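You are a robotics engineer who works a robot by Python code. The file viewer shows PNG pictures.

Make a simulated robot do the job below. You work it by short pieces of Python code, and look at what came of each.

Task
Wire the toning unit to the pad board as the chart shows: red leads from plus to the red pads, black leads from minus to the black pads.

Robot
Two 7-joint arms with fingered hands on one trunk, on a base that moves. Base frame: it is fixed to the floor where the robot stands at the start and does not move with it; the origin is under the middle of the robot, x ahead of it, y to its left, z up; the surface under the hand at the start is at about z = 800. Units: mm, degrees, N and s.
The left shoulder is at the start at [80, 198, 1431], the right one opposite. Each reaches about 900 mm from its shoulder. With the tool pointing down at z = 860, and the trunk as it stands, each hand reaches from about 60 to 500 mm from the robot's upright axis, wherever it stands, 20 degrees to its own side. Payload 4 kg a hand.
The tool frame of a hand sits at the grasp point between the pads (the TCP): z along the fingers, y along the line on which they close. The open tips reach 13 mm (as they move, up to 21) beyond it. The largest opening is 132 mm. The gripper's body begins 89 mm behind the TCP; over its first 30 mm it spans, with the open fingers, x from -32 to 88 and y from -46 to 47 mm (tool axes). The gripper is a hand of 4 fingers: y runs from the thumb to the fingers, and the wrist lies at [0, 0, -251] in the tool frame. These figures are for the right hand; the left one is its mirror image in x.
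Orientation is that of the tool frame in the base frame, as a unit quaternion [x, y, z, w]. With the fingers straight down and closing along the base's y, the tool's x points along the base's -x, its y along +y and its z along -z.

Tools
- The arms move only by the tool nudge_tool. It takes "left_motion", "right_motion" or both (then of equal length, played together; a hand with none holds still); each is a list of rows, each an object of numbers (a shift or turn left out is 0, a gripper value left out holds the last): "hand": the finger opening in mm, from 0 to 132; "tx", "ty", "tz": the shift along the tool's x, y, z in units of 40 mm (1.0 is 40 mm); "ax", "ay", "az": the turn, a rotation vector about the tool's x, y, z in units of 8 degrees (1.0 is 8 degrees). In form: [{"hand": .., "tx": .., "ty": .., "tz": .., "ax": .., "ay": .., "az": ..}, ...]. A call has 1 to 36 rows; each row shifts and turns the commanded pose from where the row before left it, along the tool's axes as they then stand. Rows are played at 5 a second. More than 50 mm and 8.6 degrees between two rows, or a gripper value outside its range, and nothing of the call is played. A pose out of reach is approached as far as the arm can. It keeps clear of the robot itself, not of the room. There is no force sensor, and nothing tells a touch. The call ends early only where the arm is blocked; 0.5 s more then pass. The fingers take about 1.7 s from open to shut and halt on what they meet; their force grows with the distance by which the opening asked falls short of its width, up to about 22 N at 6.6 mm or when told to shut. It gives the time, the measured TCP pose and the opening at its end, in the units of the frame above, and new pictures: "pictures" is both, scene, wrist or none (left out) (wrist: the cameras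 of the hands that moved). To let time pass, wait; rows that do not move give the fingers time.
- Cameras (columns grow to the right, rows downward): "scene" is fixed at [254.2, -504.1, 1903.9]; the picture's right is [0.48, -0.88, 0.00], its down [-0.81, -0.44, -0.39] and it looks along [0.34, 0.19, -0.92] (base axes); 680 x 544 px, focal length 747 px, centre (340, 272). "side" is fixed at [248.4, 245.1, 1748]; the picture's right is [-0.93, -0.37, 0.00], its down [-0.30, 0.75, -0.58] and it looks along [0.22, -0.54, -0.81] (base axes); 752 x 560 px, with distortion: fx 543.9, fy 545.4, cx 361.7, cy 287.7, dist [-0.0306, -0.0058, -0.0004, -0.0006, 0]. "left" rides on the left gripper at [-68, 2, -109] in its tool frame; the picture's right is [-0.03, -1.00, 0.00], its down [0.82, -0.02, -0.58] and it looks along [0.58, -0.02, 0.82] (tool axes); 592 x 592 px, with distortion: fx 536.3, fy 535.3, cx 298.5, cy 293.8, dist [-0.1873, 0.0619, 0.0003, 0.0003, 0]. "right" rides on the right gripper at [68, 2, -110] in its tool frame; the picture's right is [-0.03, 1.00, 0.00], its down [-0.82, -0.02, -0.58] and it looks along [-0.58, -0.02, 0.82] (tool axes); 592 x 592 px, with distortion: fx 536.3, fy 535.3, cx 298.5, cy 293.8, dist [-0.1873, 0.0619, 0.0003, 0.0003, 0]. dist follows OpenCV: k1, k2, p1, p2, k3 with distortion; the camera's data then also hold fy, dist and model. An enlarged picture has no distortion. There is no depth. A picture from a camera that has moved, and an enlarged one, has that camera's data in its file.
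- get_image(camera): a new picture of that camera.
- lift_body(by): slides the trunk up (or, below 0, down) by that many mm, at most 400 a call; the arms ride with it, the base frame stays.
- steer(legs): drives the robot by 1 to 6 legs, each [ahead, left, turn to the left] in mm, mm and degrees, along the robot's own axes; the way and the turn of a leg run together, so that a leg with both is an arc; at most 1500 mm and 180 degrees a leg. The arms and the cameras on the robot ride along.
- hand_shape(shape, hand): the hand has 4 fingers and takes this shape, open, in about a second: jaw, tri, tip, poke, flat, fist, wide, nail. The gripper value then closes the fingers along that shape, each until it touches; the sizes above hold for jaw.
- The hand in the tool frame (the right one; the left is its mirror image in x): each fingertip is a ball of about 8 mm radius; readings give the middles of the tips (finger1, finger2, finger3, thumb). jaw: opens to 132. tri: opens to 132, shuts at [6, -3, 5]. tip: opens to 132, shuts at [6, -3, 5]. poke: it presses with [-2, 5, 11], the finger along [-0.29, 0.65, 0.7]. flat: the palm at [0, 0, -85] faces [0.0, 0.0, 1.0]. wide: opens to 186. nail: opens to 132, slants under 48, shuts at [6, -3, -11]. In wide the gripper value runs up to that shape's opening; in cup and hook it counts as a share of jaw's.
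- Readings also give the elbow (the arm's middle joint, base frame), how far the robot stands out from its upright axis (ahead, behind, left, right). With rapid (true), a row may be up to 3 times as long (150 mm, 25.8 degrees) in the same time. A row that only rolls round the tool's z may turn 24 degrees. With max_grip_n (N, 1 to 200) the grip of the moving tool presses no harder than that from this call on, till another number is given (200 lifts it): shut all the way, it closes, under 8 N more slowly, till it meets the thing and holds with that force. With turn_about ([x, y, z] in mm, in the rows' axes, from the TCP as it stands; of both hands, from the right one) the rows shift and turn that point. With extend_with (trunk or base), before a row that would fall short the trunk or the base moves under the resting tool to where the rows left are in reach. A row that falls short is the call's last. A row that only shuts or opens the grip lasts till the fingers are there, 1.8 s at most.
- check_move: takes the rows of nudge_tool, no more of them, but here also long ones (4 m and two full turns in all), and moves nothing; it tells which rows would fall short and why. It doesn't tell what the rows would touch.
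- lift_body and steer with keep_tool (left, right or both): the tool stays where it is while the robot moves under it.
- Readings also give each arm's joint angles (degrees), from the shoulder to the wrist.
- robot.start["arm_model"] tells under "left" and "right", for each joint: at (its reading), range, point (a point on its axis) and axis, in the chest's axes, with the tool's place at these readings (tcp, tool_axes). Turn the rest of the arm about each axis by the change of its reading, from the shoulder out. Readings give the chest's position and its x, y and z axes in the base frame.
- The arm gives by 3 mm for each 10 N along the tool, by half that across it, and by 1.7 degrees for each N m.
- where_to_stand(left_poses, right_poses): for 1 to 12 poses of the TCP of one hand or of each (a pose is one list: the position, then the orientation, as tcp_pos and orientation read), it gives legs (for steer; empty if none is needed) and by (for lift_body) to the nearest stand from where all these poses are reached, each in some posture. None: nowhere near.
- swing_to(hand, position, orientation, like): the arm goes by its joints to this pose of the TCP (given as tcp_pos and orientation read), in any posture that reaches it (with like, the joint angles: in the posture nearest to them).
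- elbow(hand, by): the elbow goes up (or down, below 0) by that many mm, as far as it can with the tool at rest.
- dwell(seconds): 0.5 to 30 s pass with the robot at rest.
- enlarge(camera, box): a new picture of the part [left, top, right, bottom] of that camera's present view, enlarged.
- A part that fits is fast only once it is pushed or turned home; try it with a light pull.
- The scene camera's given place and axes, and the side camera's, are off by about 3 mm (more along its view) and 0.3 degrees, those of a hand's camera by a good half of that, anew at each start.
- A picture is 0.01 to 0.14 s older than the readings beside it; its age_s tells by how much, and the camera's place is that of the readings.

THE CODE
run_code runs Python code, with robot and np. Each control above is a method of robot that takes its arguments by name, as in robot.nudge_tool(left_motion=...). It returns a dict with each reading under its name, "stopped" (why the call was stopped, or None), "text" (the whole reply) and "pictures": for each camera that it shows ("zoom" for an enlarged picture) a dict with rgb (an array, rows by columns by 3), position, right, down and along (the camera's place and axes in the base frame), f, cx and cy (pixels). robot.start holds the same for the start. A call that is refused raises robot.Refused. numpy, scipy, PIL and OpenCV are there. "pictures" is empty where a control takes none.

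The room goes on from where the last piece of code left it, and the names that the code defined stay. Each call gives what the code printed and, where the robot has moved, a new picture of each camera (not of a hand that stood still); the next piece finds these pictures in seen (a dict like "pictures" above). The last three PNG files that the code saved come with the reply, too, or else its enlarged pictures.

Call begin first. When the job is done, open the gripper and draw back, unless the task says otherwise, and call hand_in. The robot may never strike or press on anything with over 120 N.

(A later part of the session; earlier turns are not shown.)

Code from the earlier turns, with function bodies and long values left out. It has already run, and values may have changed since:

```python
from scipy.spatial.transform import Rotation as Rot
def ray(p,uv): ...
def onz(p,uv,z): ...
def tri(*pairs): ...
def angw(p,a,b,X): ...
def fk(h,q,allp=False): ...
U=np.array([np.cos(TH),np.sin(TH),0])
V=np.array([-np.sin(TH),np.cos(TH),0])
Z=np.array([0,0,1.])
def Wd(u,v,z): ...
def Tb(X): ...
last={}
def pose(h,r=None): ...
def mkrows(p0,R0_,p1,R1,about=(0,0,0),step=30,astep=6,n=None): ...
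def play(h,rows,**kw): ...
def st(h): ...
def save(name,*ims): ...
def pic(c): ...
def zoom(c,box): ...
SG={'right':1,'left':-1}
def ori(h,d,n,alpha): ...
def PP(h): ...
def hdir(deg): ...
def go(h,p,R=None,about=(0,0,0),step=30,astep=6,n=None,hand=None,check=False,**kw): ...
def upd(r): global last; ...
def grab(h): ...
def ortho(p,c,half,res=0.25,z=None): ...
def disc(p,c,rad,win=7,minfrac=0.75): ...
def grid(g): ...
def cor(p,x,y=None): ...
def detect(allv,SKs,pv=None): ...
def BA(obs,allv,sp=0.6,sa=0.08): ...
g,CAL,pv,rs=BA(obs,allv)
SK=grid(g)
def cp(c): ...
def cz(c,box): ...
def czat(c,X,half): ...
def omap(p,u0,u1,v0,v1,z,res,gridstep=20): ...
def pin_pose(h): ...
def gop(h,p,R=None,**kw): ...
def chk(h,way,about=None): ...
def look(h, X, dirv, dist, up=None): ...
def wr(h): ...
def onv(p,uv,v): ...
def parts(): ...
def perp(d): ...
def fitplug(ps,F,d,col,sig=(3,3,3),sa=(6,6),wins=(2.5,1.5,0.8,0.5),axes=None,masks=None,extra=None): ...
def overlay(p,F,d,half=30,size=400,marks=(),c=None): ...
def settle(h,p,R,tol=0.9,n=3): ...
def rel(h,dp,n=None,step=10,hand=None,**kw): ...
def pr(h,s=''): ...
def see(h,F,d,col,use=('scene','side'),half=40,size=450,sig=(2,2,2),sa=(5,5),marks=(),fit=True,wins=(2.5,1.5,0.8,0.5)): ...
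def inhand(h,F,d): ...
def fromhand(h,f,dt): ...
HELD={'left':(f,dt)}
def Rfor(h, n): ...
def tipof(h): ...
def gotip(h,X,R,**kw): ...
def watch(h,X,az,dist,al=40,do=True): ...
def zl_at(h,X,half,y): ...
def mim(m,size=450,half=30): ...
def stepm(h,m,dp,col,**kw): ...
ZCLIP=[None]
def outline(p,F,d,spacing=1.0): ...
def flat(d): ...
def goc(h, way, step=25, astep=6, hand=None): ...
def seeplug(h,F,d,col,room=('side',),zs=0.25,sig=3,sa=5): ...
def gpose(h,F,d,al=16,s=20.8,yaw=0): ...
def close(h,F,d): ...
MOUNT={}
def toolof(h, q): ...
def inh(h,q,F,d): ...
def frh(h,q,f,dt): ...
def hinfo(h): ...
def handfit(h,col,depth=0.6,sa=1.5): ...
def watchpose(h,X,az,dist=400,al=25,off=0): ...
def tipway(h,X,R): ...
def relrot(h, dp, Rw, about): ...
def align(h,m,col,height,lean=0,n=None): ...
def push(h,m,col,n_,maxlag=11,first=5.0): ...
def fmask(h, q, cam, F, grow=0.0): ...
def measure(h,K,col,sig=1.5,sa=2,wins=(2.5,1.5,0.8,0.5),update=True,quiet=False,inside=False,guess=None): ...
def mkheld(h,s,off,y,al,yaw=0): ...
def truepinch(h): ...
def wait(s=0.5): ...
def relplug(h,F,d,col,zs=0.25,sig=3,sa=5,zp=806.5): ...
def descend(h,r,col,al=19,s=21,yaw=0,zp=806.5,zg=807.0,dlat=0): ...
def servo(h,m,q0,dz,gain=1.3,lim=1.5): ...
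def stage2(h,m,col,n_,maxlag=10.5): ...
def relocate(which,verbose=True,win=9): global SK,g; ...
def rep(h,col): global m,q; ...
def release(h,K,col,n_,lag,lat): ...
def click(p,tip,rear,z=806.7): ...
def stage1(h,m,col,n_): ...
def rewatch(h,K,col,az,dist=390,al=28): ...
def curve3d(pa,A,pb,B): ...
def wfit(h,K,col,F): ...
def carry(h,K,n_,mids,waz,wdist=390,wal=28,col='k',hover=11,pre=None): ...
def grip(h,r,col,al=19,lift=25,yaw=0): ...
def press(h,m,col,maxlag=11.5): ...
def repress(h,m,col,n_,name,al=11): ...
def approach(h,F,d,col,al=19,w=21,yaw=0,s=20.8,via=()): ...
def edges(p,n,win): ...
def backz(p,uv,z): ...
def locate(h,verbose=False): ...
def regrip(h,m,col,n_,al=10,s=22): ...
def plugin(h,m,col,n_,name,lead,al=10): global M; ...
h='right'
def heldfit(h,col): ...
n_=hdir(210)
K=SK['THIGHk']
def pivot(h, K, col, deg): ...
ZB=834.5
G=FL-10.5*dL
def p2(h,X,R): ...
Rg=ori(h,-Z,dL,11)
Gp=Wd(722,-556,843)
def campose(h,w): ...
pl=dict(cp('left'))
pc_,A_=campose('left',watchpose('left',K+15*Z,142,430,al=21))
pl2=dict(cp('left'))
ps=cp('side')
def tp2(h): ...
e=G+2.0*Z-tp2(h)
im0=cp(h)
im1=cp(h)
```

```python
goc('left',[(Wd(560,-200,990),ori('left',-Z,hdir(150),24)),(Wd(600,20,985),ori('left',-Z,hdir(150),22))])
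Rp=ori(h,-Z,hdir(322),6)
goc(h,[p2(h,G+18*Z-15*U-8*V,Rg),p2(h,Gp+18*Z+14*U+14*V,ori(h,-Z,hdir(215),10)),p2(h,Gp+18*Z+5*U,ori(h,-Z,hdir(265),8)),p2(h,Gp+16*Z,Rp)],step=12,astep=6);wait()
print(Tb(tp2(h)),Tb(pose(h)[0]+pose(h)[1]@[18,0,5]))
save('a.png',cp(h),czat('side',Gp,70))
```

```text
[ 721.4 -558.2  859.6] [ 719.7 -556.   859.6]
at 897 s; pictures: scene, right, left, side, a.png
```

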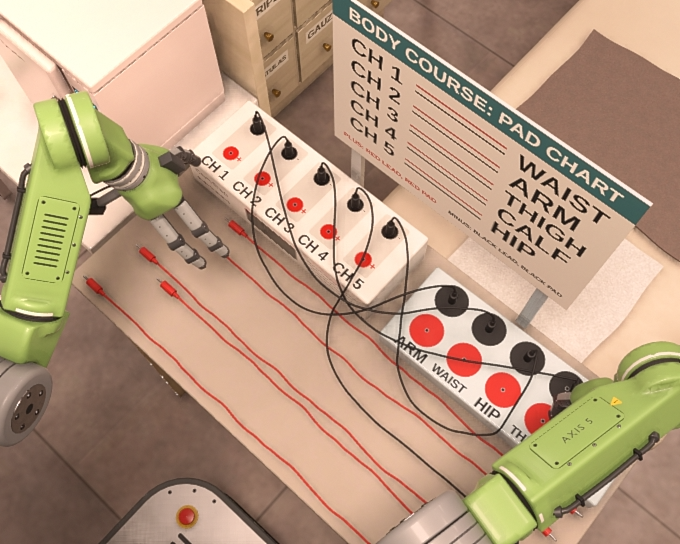

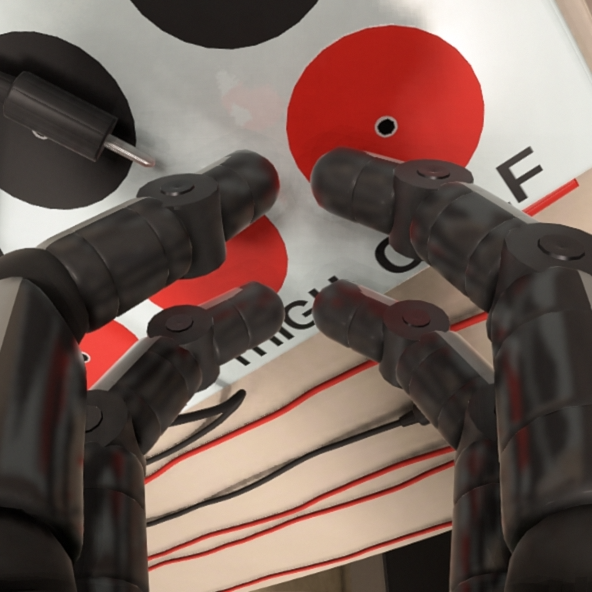

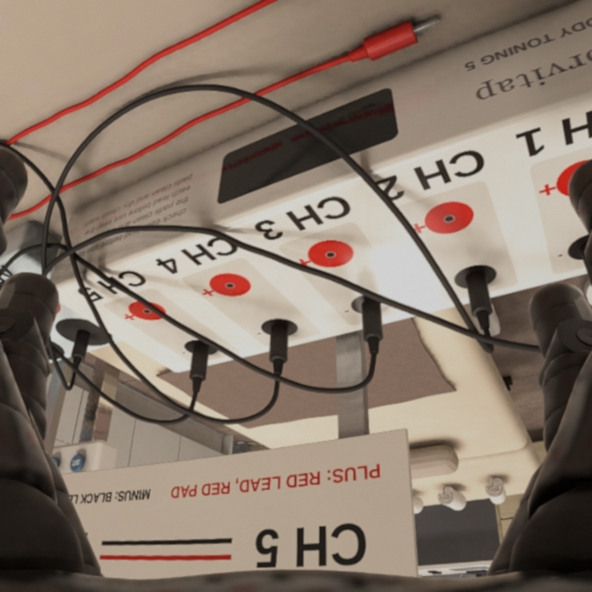

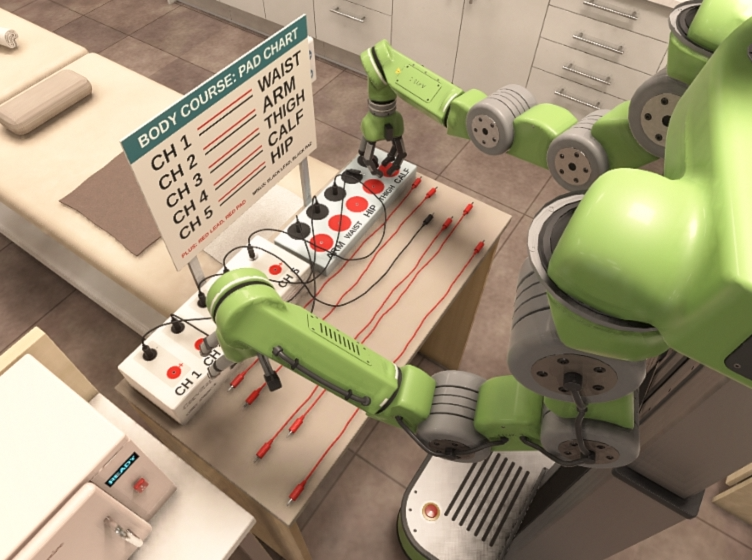

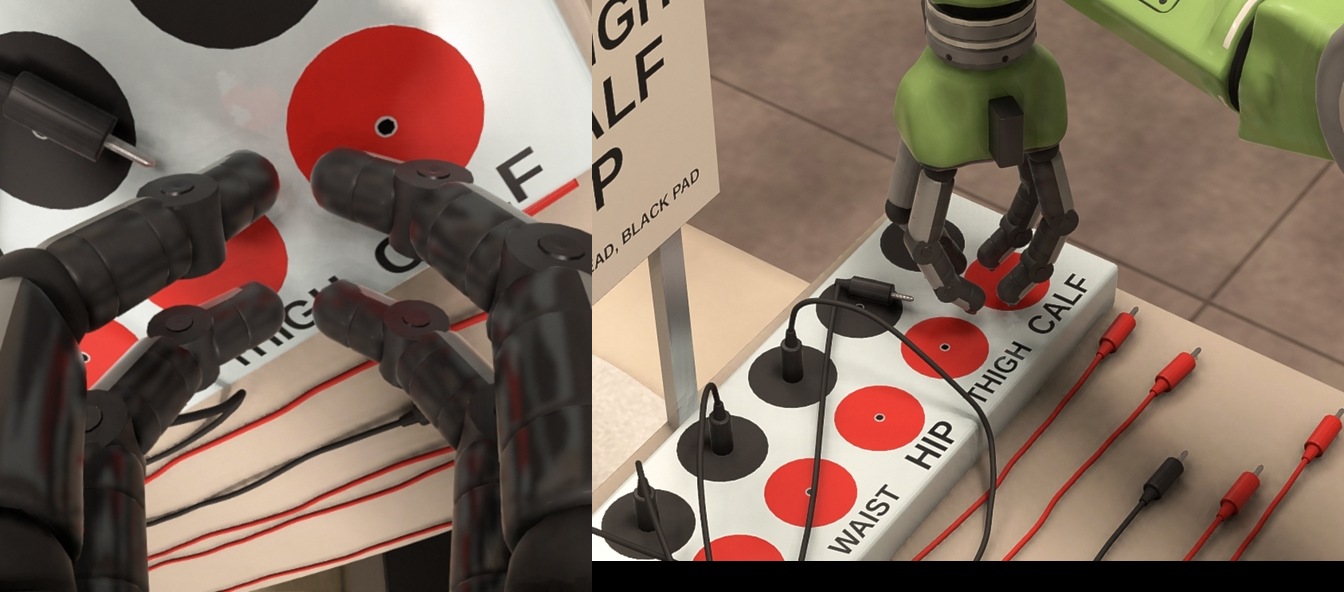

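```python
pc=cp(h);F,d=click(pc,(157,164),(-5,88),z=ZB+6.2)
T=onz(pc,(157,164),ZB+6.2);B=onz(pc,(14,97),ZB+6.2);d=flat(T-B);F=T-13.3*d
ZCLIP[0]=None
y,u_=locate(h);pc=zl_at(h,F-8*d,110,y);pd=czat('side',F,40)
F2,d2,info=fitplug([pc,pd],F,d,'k',sig=(2,2,.5),sa=(2,4),wins=(3,2,1.2,0.8))
print(Tb(F2),np.round(Tb(d2*100),1),np.degrees(np.arctan2(d2@V,d2@U)),info)
save('a.png',*[overlay(p,F2,d2,35,400) for p in (pc,pd)])
dL=flat(d2);FL=F2.copy();FL[2]=ZB+6.2
G=FL-13*dL;Rg=ori(h,-Z,dL,8)
goc(h,[p2(h,Gp+30*Z,Rp),p2(h,Gp+32*Z+14*U+14*V,ori(h,-Z,hdir(240),8)),p2(h,G+30*Z,Rg)],step=12,astep=8,hand=21);wait()
e=G+17*Z-tp2(h);print(Tb(e));rel(h,e,step=5);wait()
e=G+17*Z-tp2(h);print(Tb(e),locate(h)[1])
```

```text
[ 755.7 -521.2  840.9] [-95.7 -28.9  -1. ] -163.22429491729514 [(76, 151), (81, 146)]
[ -0.8   2.1 -12.8]
[-1.2 -1.3 -1. ] ['THIGHk', 'CALFk']
at 903 s; pictures: scene, right, side, a.png
```

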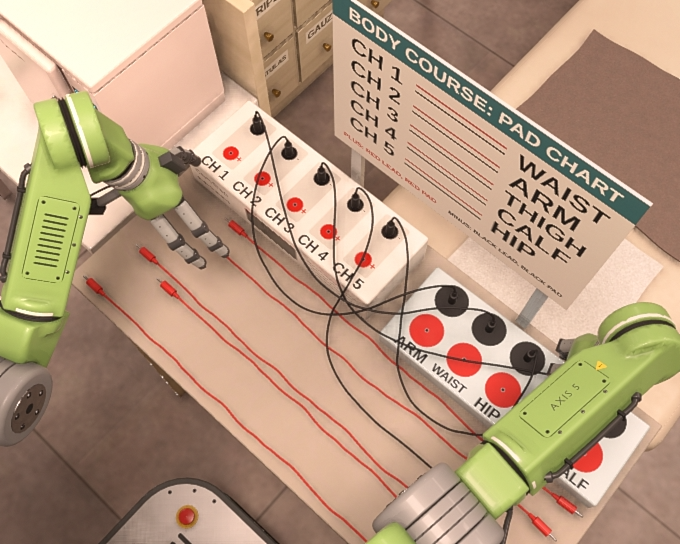

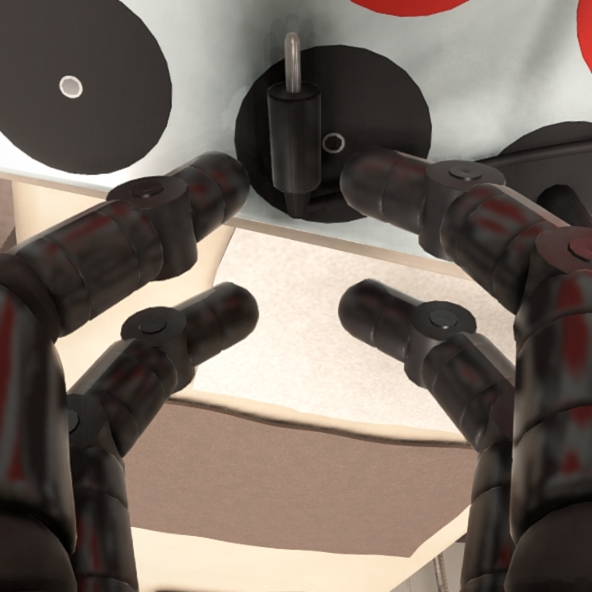

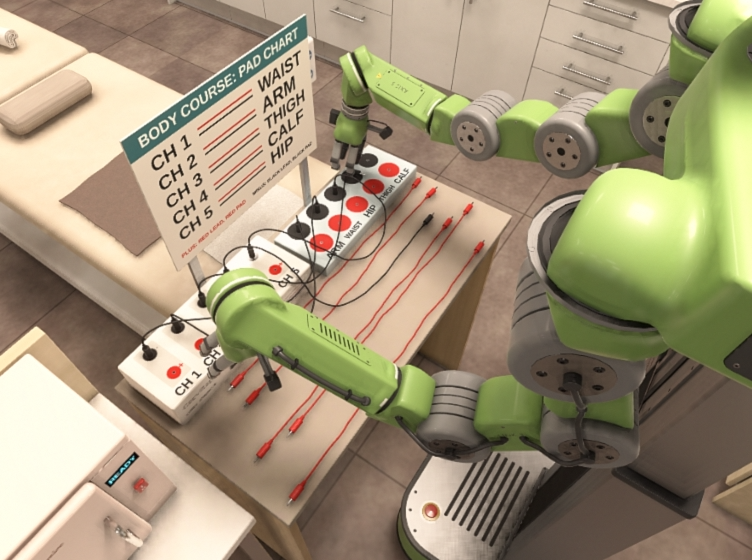

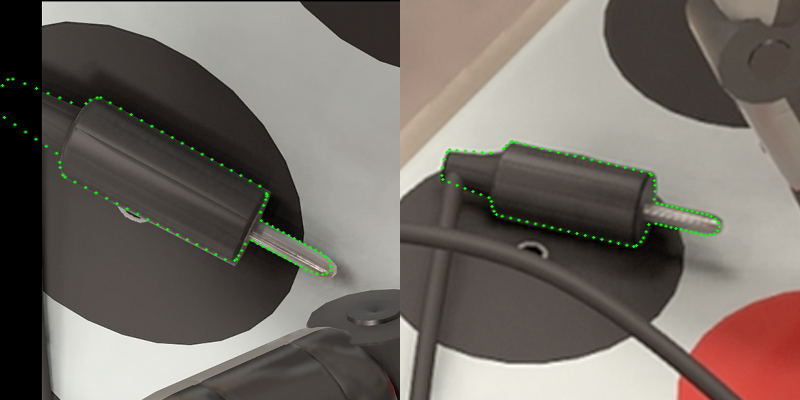

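```python
rel(h,e*[1,1,0]*0.5-3*Z,n=1);wait()
e=G+2.3*Z-tp2(h);print(Tb(e));rel(h,e,step=4);wait()
e=G+2.3*Z-tp2(h);print(Tb(e))
if e[2]<-0.6: rel(h,e,n=1);wait()
im0=cp(h)
play(h,[{'hand':14},{}]);play(h,[{'hand':4},{},{}],max_grip_n=4);im1=cp(h);print(last['right_fingertips'])
rel(h,2*Z,n=1)
p,R=pose(h);z0=(p+R@[18,0,5])[2]
def at(X,z): X=np.array(X);X[2]=z;return X
goc(h,[p2(h,at(G-15*U-12*V,z0),ori(h,-Z,hdir(220),8))],step=6,astep=4);wait()
save('a.png',im0,im1,cp(h));print(last['right_fingertips'],z0)
```

```text
[ -0.5  -0.6 -12.5]
[-0.6  0.3 -0.5]
[[18.4, 12.3, 5.4], [-18.0, 8.1, 3.6], [-17.7, -7.2, 3.1], [18.8, -11.9, 4.8]]
[[17.9, 11.0, 4.7], [-17.7, 6.5, 3.2], [-18.5, -8.4, 4.7], [17.4, -12.1, 5.6]] 843.1390849647064
at 910 s; pictures: scene, right, side, a.png
```

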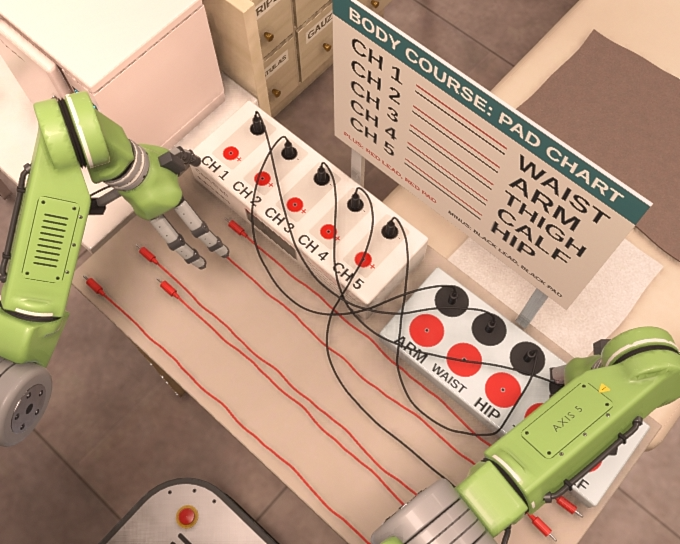

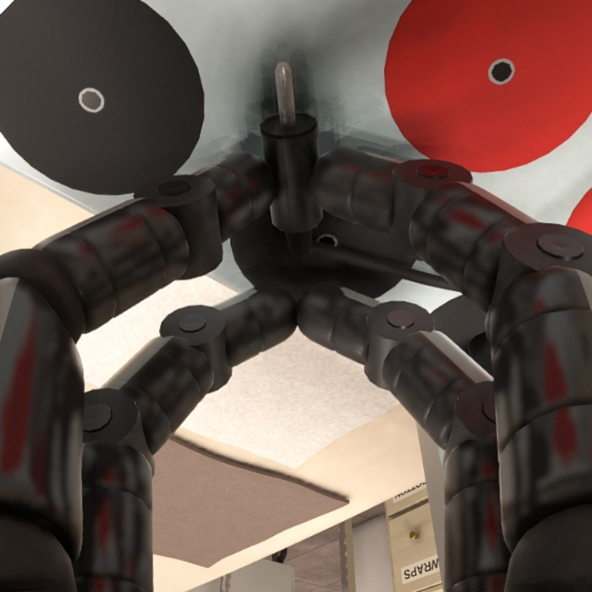

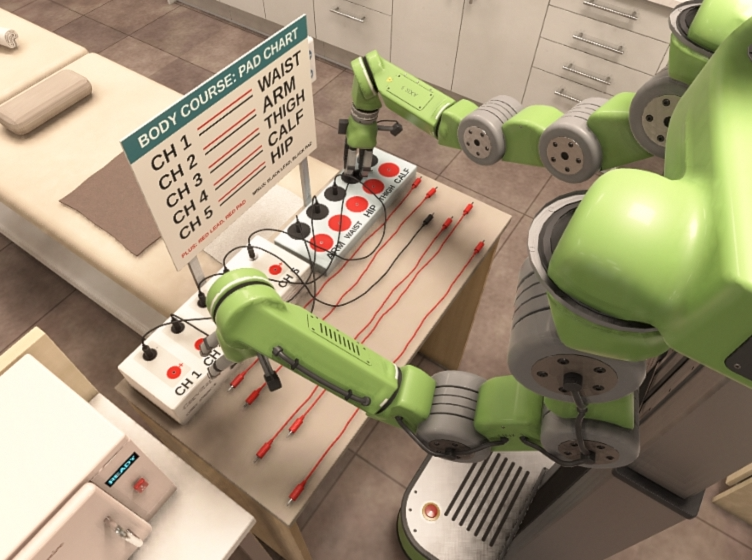

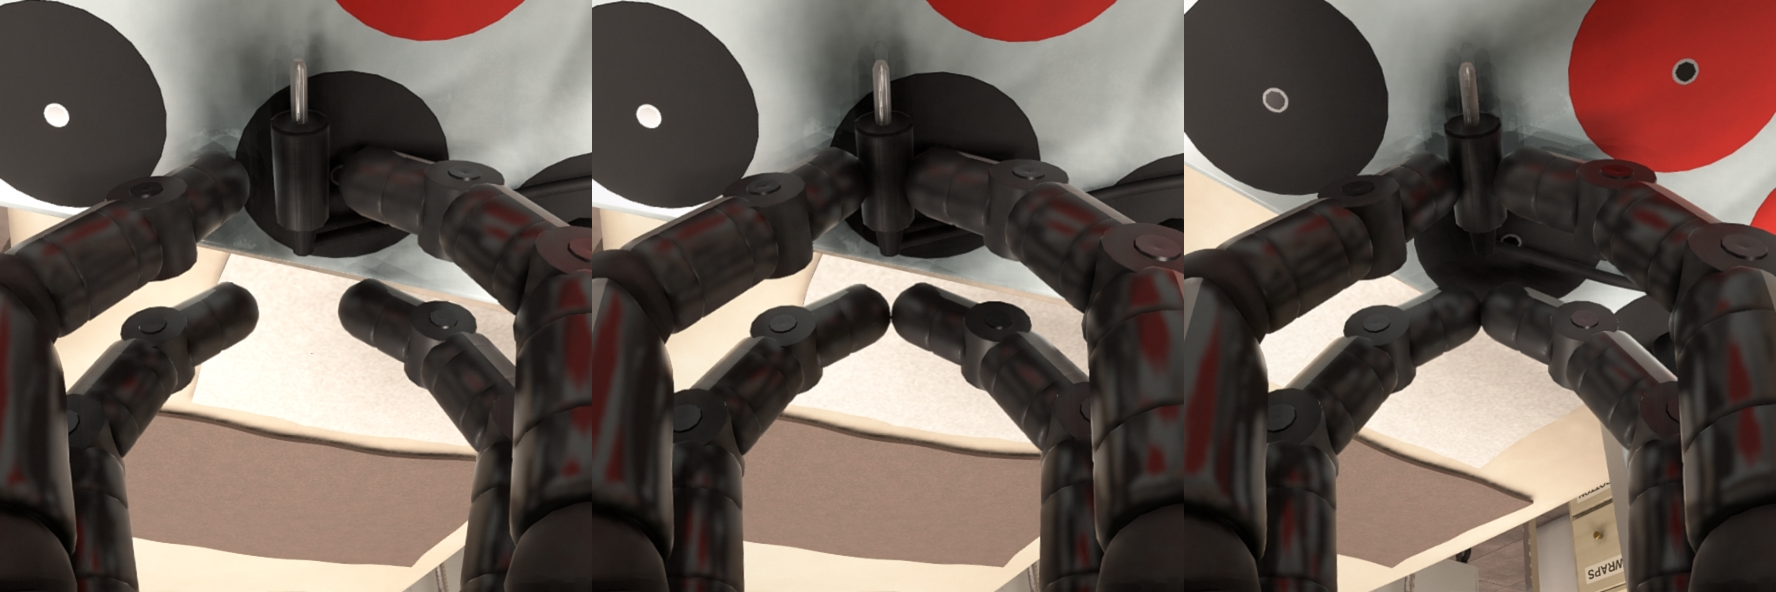

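```python
Rp=ori(h,-Z,hdir(320),10);z1=z0+1.5
goc(h,[p2(h,at(Wd(735,-545,0),z1),ori(h,-Z,hdir(265),10))],step=6,astep=4);wait();im0=cp(h);print(Tb(tp2(h)))
goc(h,[p2(h,at(Wd(724,-562,0),z1),Rp)],step=6,astep=4);wait();im1=cp(h);print(Tb(tp2(h)))
save('a.png',im0,im1,czat('side',Gp,60))
```

```text
[ 734.5 -548.5  845.6]
[ 725.5 -564.   844.5]
at 917 s; pictures: scene, right, side, a.png
```

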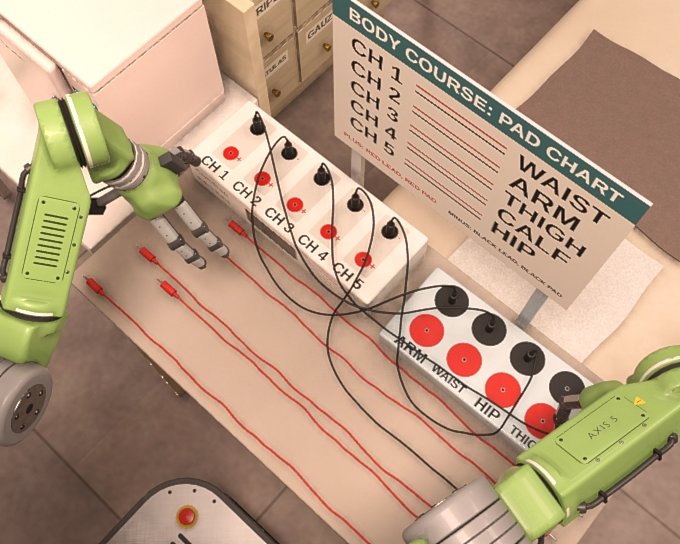

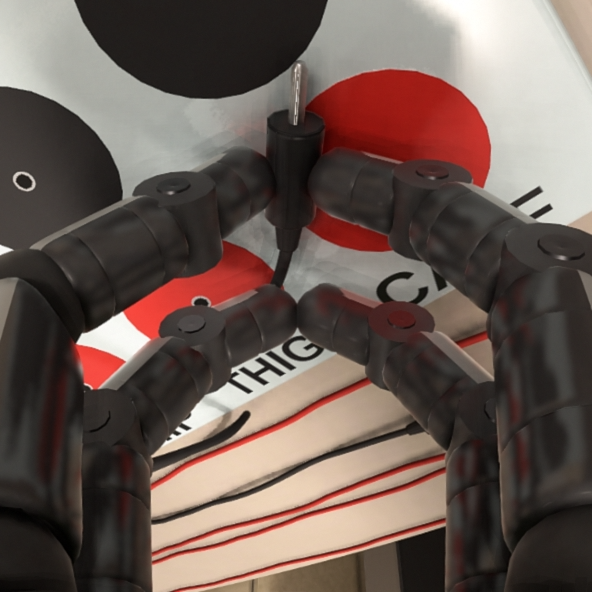

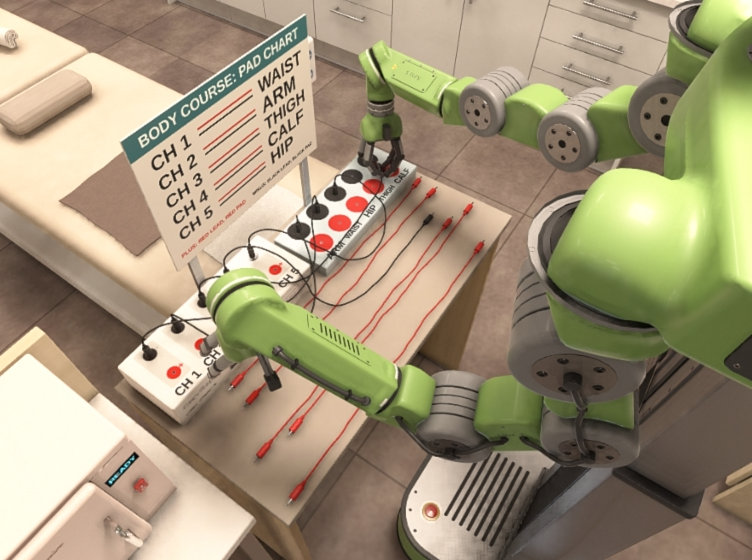

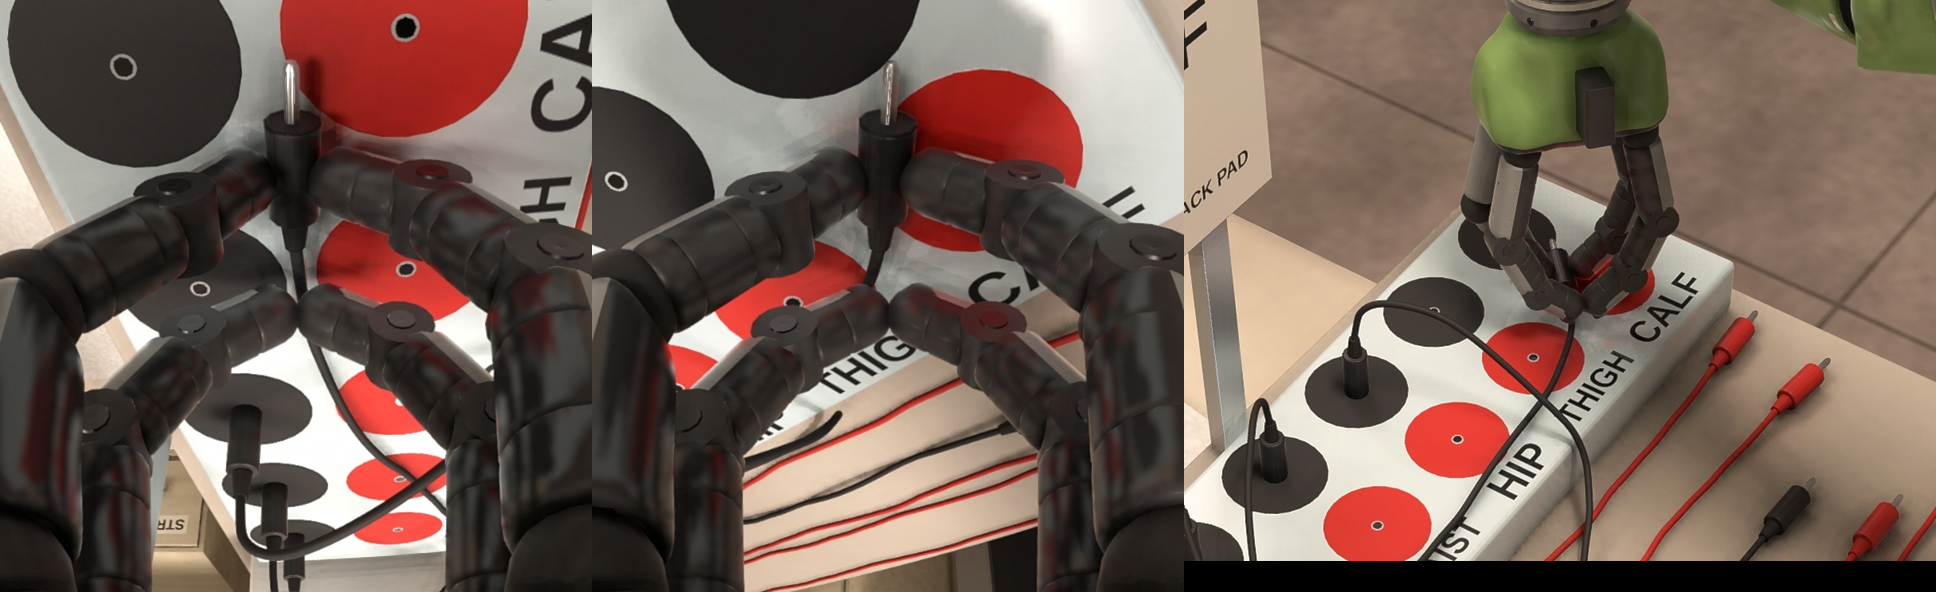

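```python
rel(h,-1.5*Z,n=1);wait();play(h,[{'hand':21},{}],max_grip_n=200);rel(h,30*Z,step=8);wait()
F=Wd(724,-562,ZB+6.2)+14*hdir(320);d=hdir(320)
im0=cp(h)
r=relplug(h,F,d,'k',zp=ZB+6.2,sa=8,sig=4)
save('a.png',im0,r['im'])
```

```text
plug [ 734.2 -569.4  840.8] az -39.9 s 47.7 lat 0.8 h 78.6 [(23, 143)]
at 921 s; pictures: scene, right, side, a.png
```

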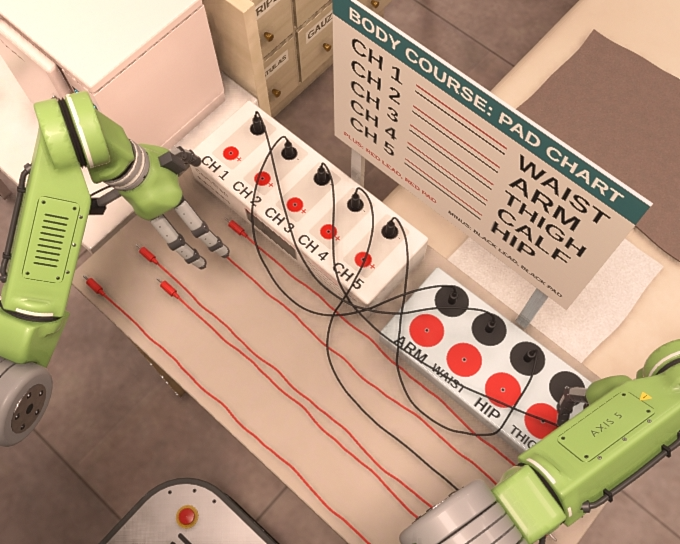

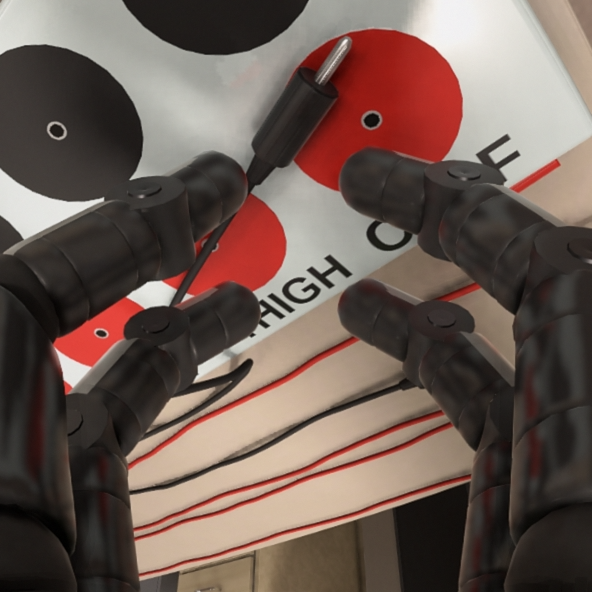

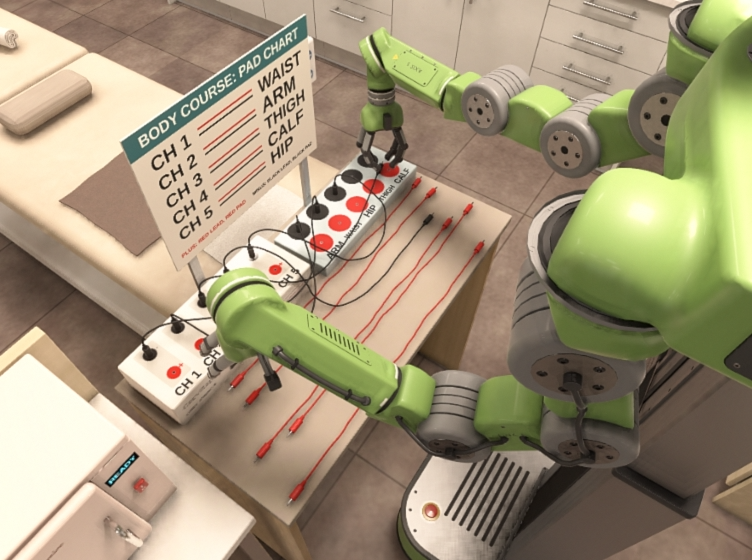

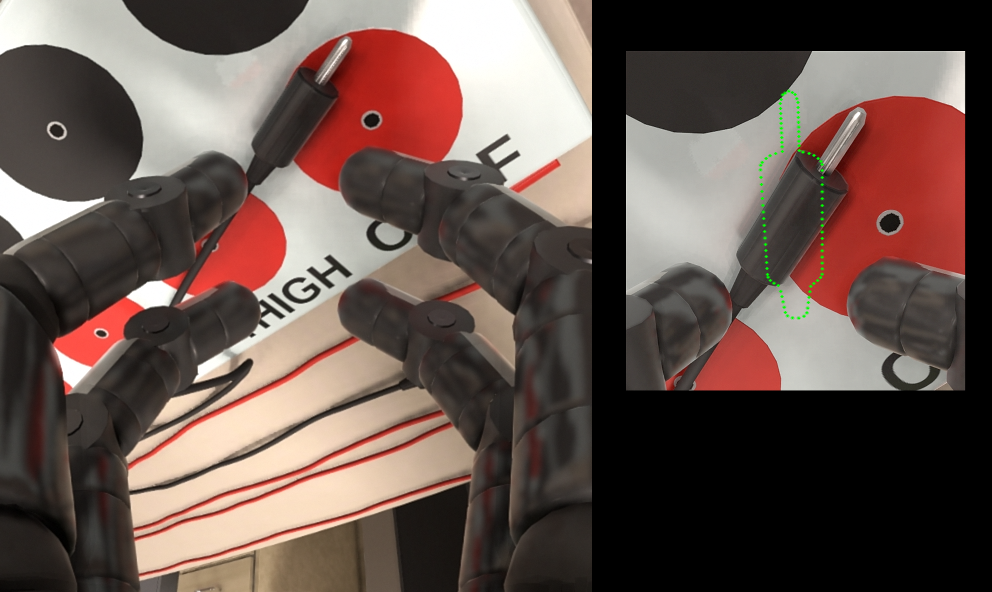

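```python
F,d=click(im0,(348,38),(250,184),z=ZB+6.2)
r=relplug(h,F,d,'k',zp=ZB+6.2,sa=4,sig=2)
pa=czat('side',Wd(700,-470,850),60);pb=czat('scene',Wd(700,-470,850),70)
save('a.png',r['im']);save('b.png',pa,pb)
```

```text
plug [ 728.7 -573.1  840.8] az -73.4 s 41.4 lat 20.6 h 78.6 [(132, 146)]
at 921 s; pictures: a.png, b.png
```

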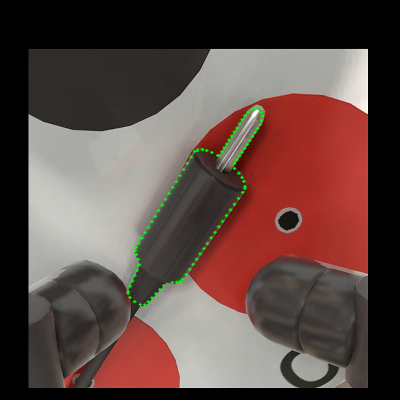

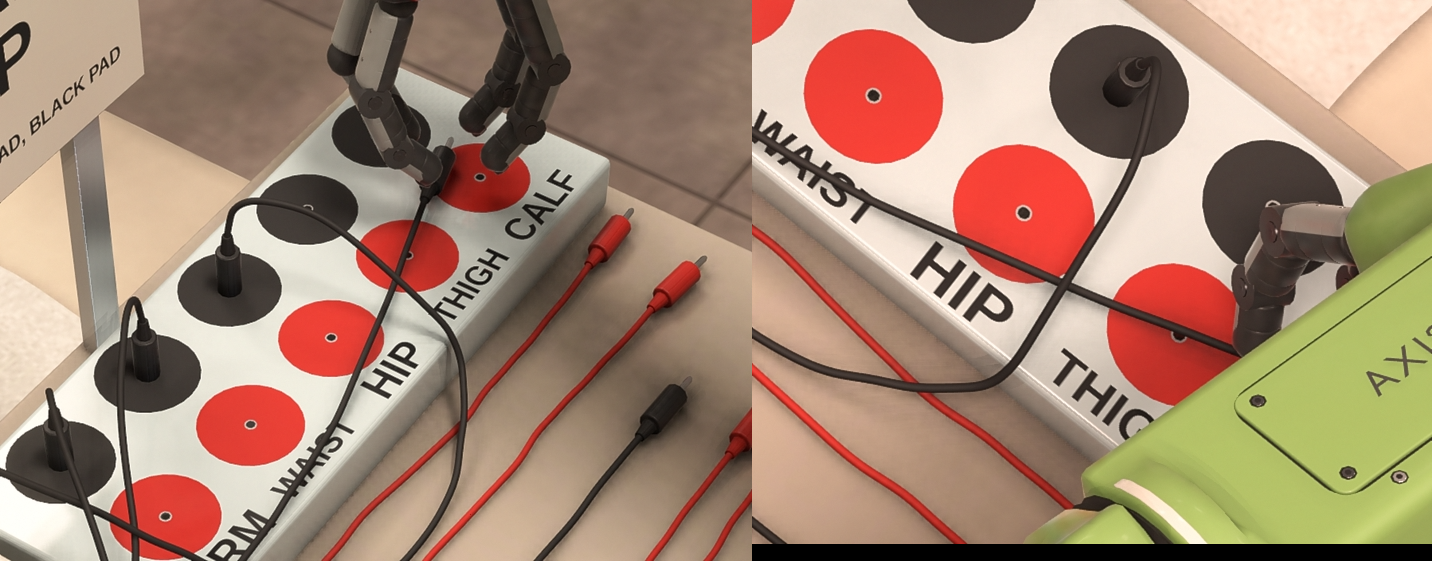

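```python
A=[(250,200),(300,210),(350,240),(400,280),(440,320),(462,370),(465,430)]
B=[(x-752,y) for x,y in [(1145,60),(1157,70),(1152,115),(1130,175),(1100,230),(1065,283),(1035,335),(1010,372),(975,388),(920,385),(850,375)]]
np.set_printoptions(suppress=True,precision=1)
print(curve3d(pa,A,pb,B))
for yaw in (10,20,25):
    G,Rg=gpose(h,r['F'],r['d'],al=19,s=20,yaw=yaw)
    p=G-Rg@PP(h)
    print(yaw,[Tb(p+Rg@np.array(x)).round(0).tolist() for x in ([-26,-54,-38],[-26,-48,-85],[-32,-46,-95],[-32,-46,-135],[-55,-12,-120],[-26,54,-38])])
```

```text
[[ 758.2 -443.6  893.9    0.1]
 [ 735.5 -454.2  891.1    0.2]
 [ 710.8 -460.8  879.8    0.1]
 [ 683.7 -464.5  865.1    0.3]
 [ 661.7 -468.4  846.7    0. ]
 [ 644.6 -463.7  825.4    0. ]
 [ 622.6 -432.8  823.     0. ]]
10 [[752.0, -491.0, 848.0], [727.0, -454.0, 864.0], [720.0, -445.0, 861.0], [703.0, -411.0, 874.0], [675.0, -432.0, 848.0], [655.0, -539.0, 848.0]]
20 [[741.0, -487.0, 848.0], [709.0, -455.0, 864.0], [701.0, -447.0, 861.0], [678.0, -417.0, 874.0], [655.0, -442.0, 848.0], [654.0, -551.0, 848.0]]
25 [[735.0, -486.0, 848.0], [701.0, -457.0, 864.0], [692.0, -449.0, 861.0], [667.0, -421.0, 874.0], [646.0, -449.0, 848.0], [654.0, -557.0, 848.0]]
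at 921 s; pictures: none, as the robot has not moved
```

```python
G,Rg=gpose(h,r['F'],r['d'],al=19,s=19,yaw=20);dh=Rot.from_rotvec(Z*np.radians(20)).apply(r['d'])
goc(h,[(G+60*Z,ori(h,dh,Z,85)),(G+70*Z,ori(h,dh,Z,50)),(G+60*Z,Rg),(G+32*Z,Rg)],step=20,astep=5.5,hand=21);wait()
r=relplug(h,r['F'],r['d'],'k',zp=ZB+6.2)
im0=r['im']
r=descend(h,r,'k',al=19,s=19,yaw=20,zp=ZB+6.2,zg=ZB+6.6)
save('a.png',im0,r['im'],cp(h));save('b.png',czat('side',G,70),czat('scene',G,90));print(Tb(truepinch(h)),Tb(pin_pose(h)[0]))
```

```text
plug [ 729.  -574.1  840.9] az -73.5 s 20.6 lat -0.9 h 74.3 [(117, 140)]
  plug [ 729.  -574.6  840.8] az -73.4 s 17.7 lat 1.2 h 51.3 [(134, 139)]
  plug [ 730.6 -573.4  840.8] az -73.5 s 19.4 lat 0.3 h 41.6 [(132, 137)]
[ 723.6 -556.8  843. ] [ 723.  -554.9  843. ]
at 931 s; pictures: scene, right, side, a.png, b.png
```

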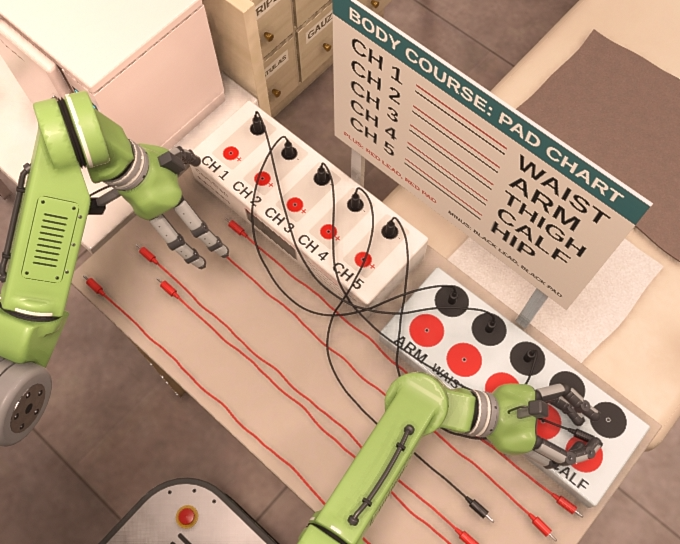

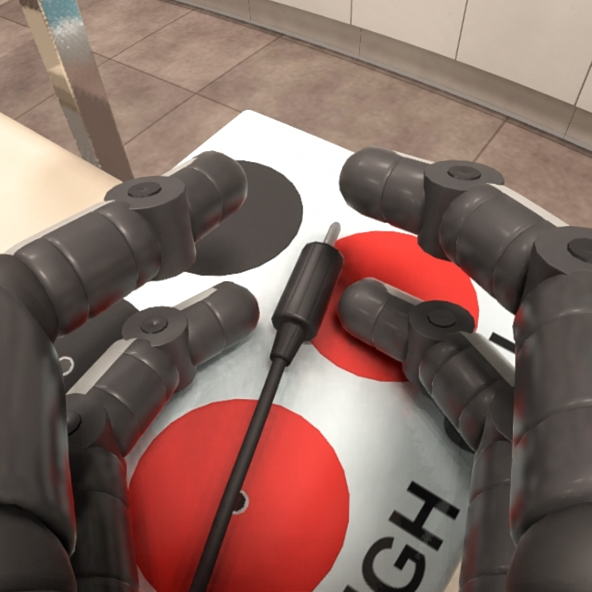

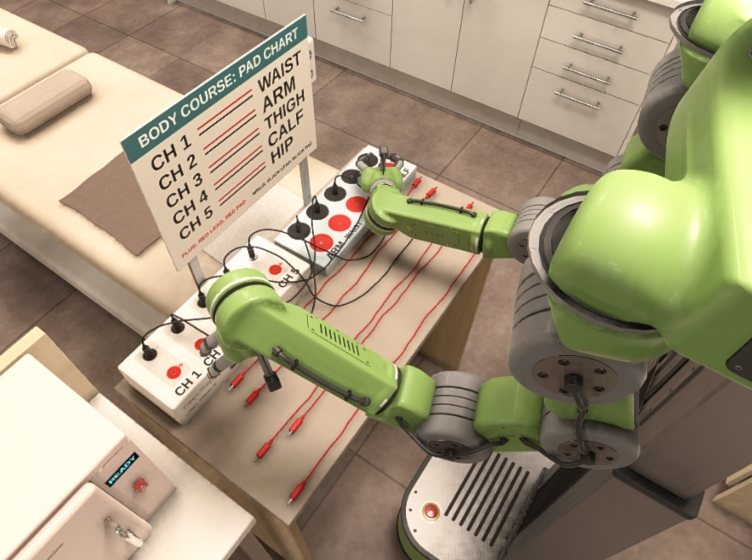

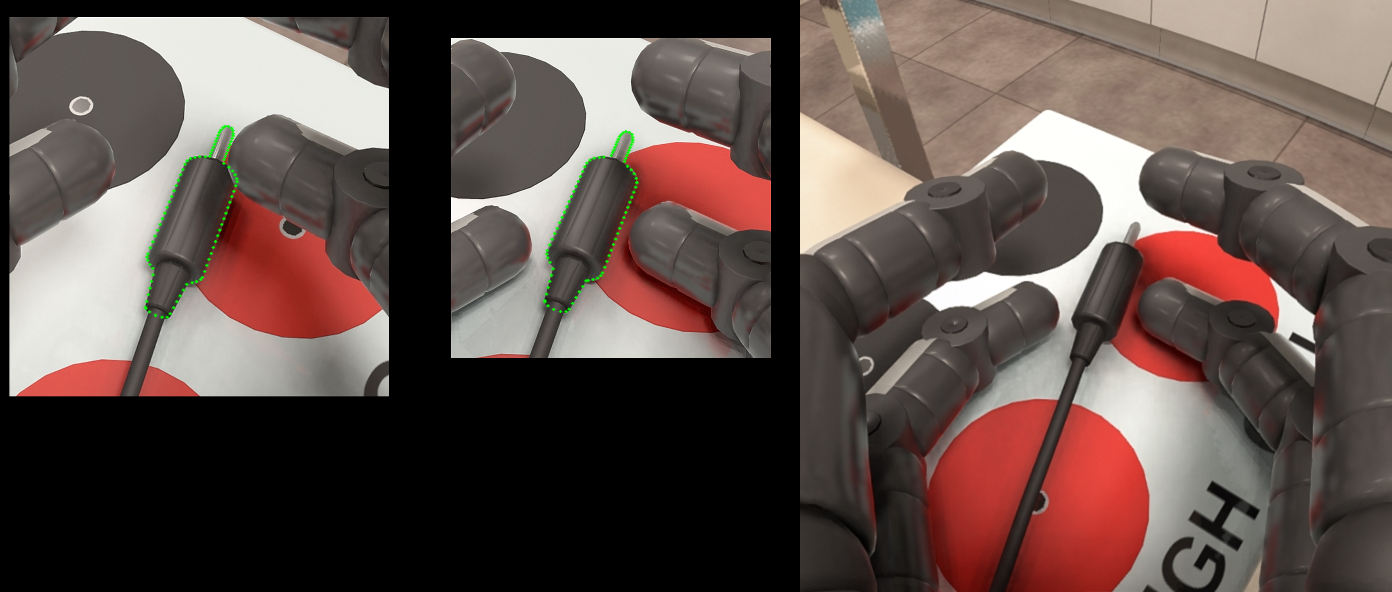

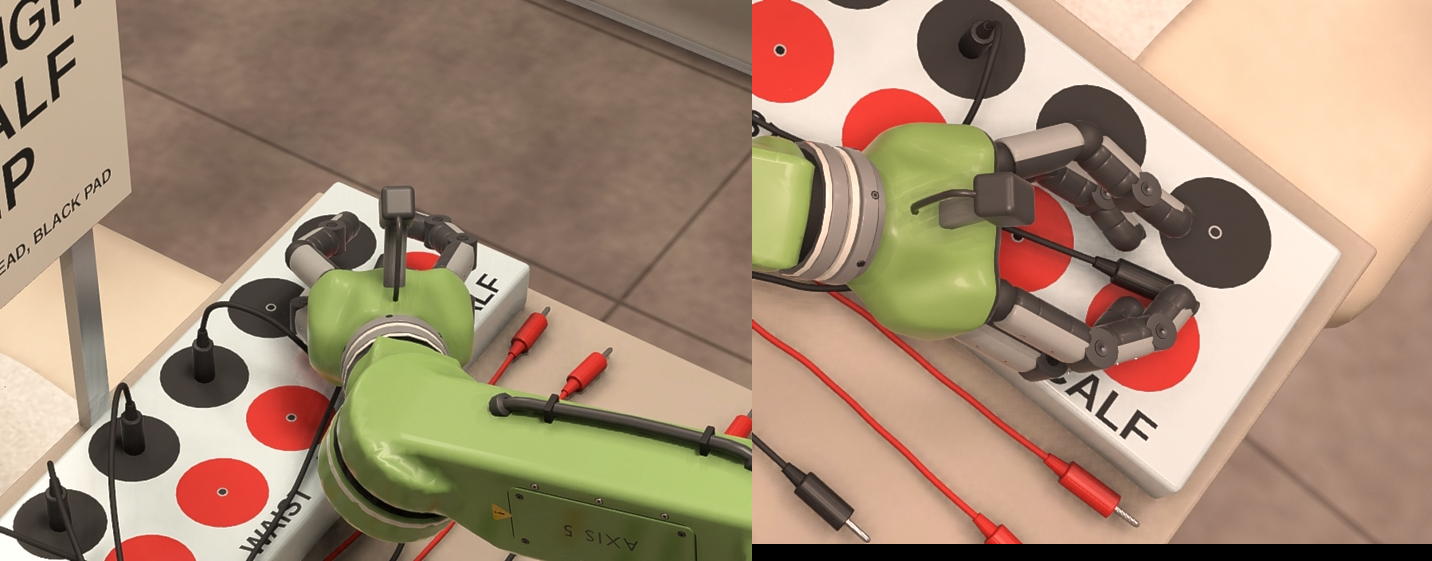

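```python
def grip(h,r,col,al=19,lift=25,yaw=0,N=10,back=0):
    play(h,[{'hand':15}],max_grip_n=N);play(h,[{'hand':4},{},{}])
    rel(h,lift*Z+back,step=6)
    HELD[h]=mkheld(h,(r['F']-r['q'])@r['d']-0.5,-3.3,-0.5*SG[h],al+1,yaw)
    return heldfit(h,col)
_regrip=regrip
def regrip(h,m,col,n_,al=10,s=22):
    play(h,[{'hand':23}],max_grip_n=200)
    return _regrip(h,m,col,n_,al,s)
rel(h,-1*Z,n=1);wait()
im=grip(h,r,'k',al=19)
save('a.png',im,cp(h))
```

```text
held s 20.7 off -2.1 y 0.0 alpha 20.0 yaw -0.2 [(35, 136)] [[-18.7, 11.8, 6.3], [-17.8, -12.2, 5.5]]
at 936 s; pictures: scene, right, side, a.png
```

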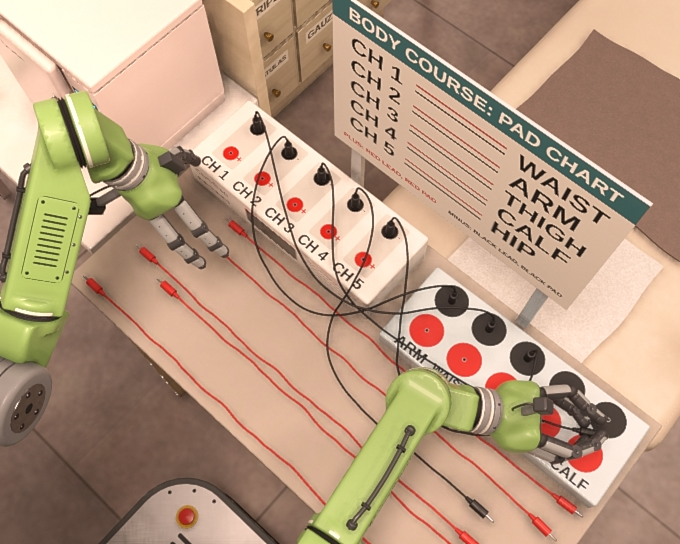

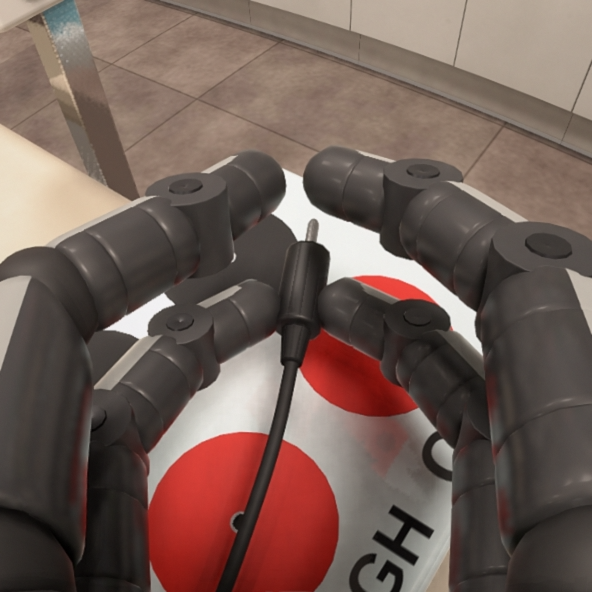

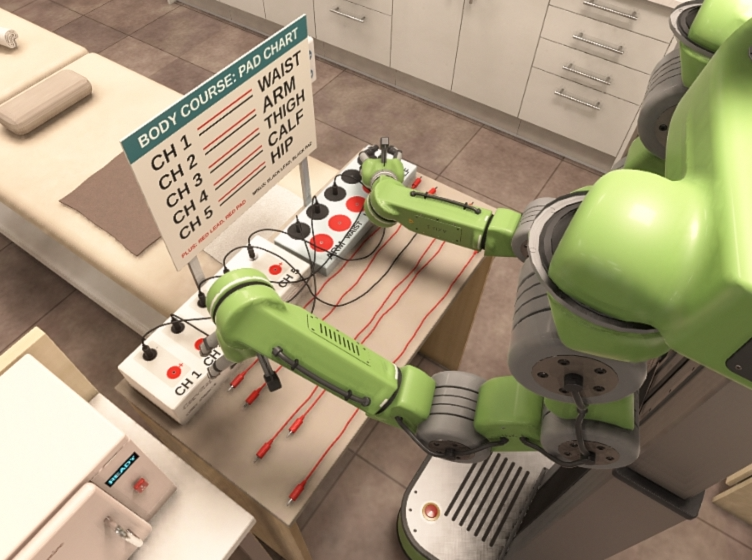

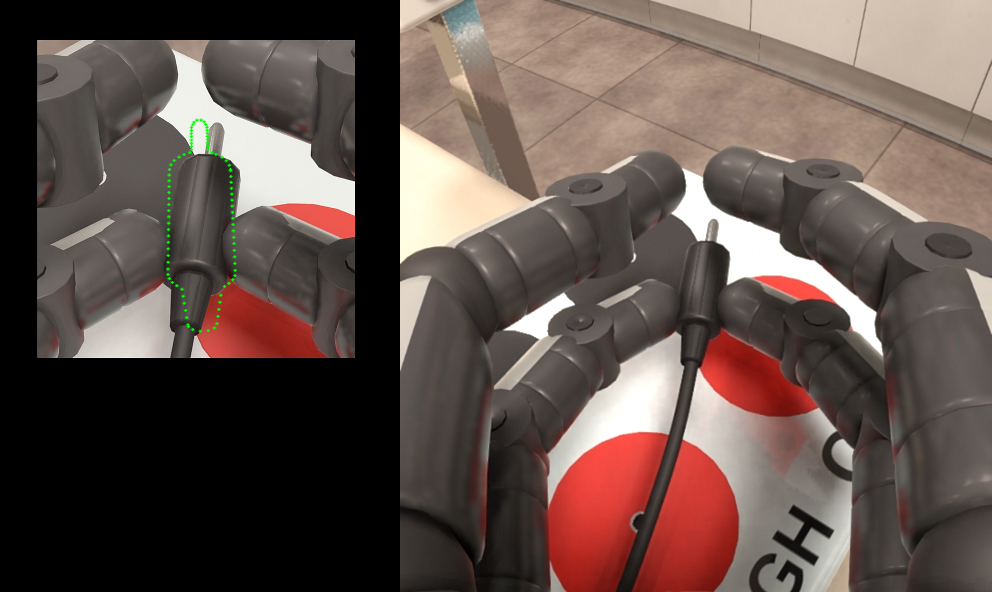

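```python
HELD[h]=mkheld(h,19.5,-3.0,2.5,20,8.5);im=heldfit(h,'k')
q,Rg=pin_pose(h)
goc(h,[(q+30*Z-10*flat(Rg@HELD[h][1]),Rg),(Wd(690,-545,925),Rfor(h,hdir(290))),(Wd(700,-535,925),Rfor(h,hdir(250))),tipway(h,K+55*Z+45*n_,Rfor(h,n_))],step=20,astep=5);wait()
im2=heldfit(h,'k')
goc('left',[(Wd(540,-200,990),ori('left',-Z,hdir(150),24)),watchpose('left',K+15*Z,153,400,al=28)],hand=132);wait()
relocate('board');K=SK['THIGHk']
goc(h,[tipway(h,K+25*Z+8*n_,Rfor(h,n_)),tipway(h,K+11*Z,Rfor(h,n_))],step=10);wait()
m=measure(h,K,'k',sig=2,wins=(3.5,2.5,1.5,0.8,0.5))
save('a.png',im,im2,mim(m,400,30))
```

```text
held s 20.0 off -2.4 y 2.1 alpha 20.3 yaw 8.0 [(104, 137)] [[-18.7, 11.8, 6.3], [-17.8, -12.2, 5.5]]
  held s 19.7 off -0.4 y 0.5 alpha 14.0 yaw 3.7 [(91, 131)] [[-17.4, 10.5, 4.8], [-17.5, -11.4, 4.5]]
  board moved [0.03, -0.02, 0.02] n 30 rms 0.03
  tip [ 0.5 -0.8  9.5] tilt [-6.4 -4.4] [(106, 137), (70, 146)] discs 4 10 | byhand [ 0.5 -0.8  9.5] s 19.7 off -3.1 y 0.2 alpha 21.5 yaw 2.8
at 954 s; pictures: scene, right, left, side, a.png
```

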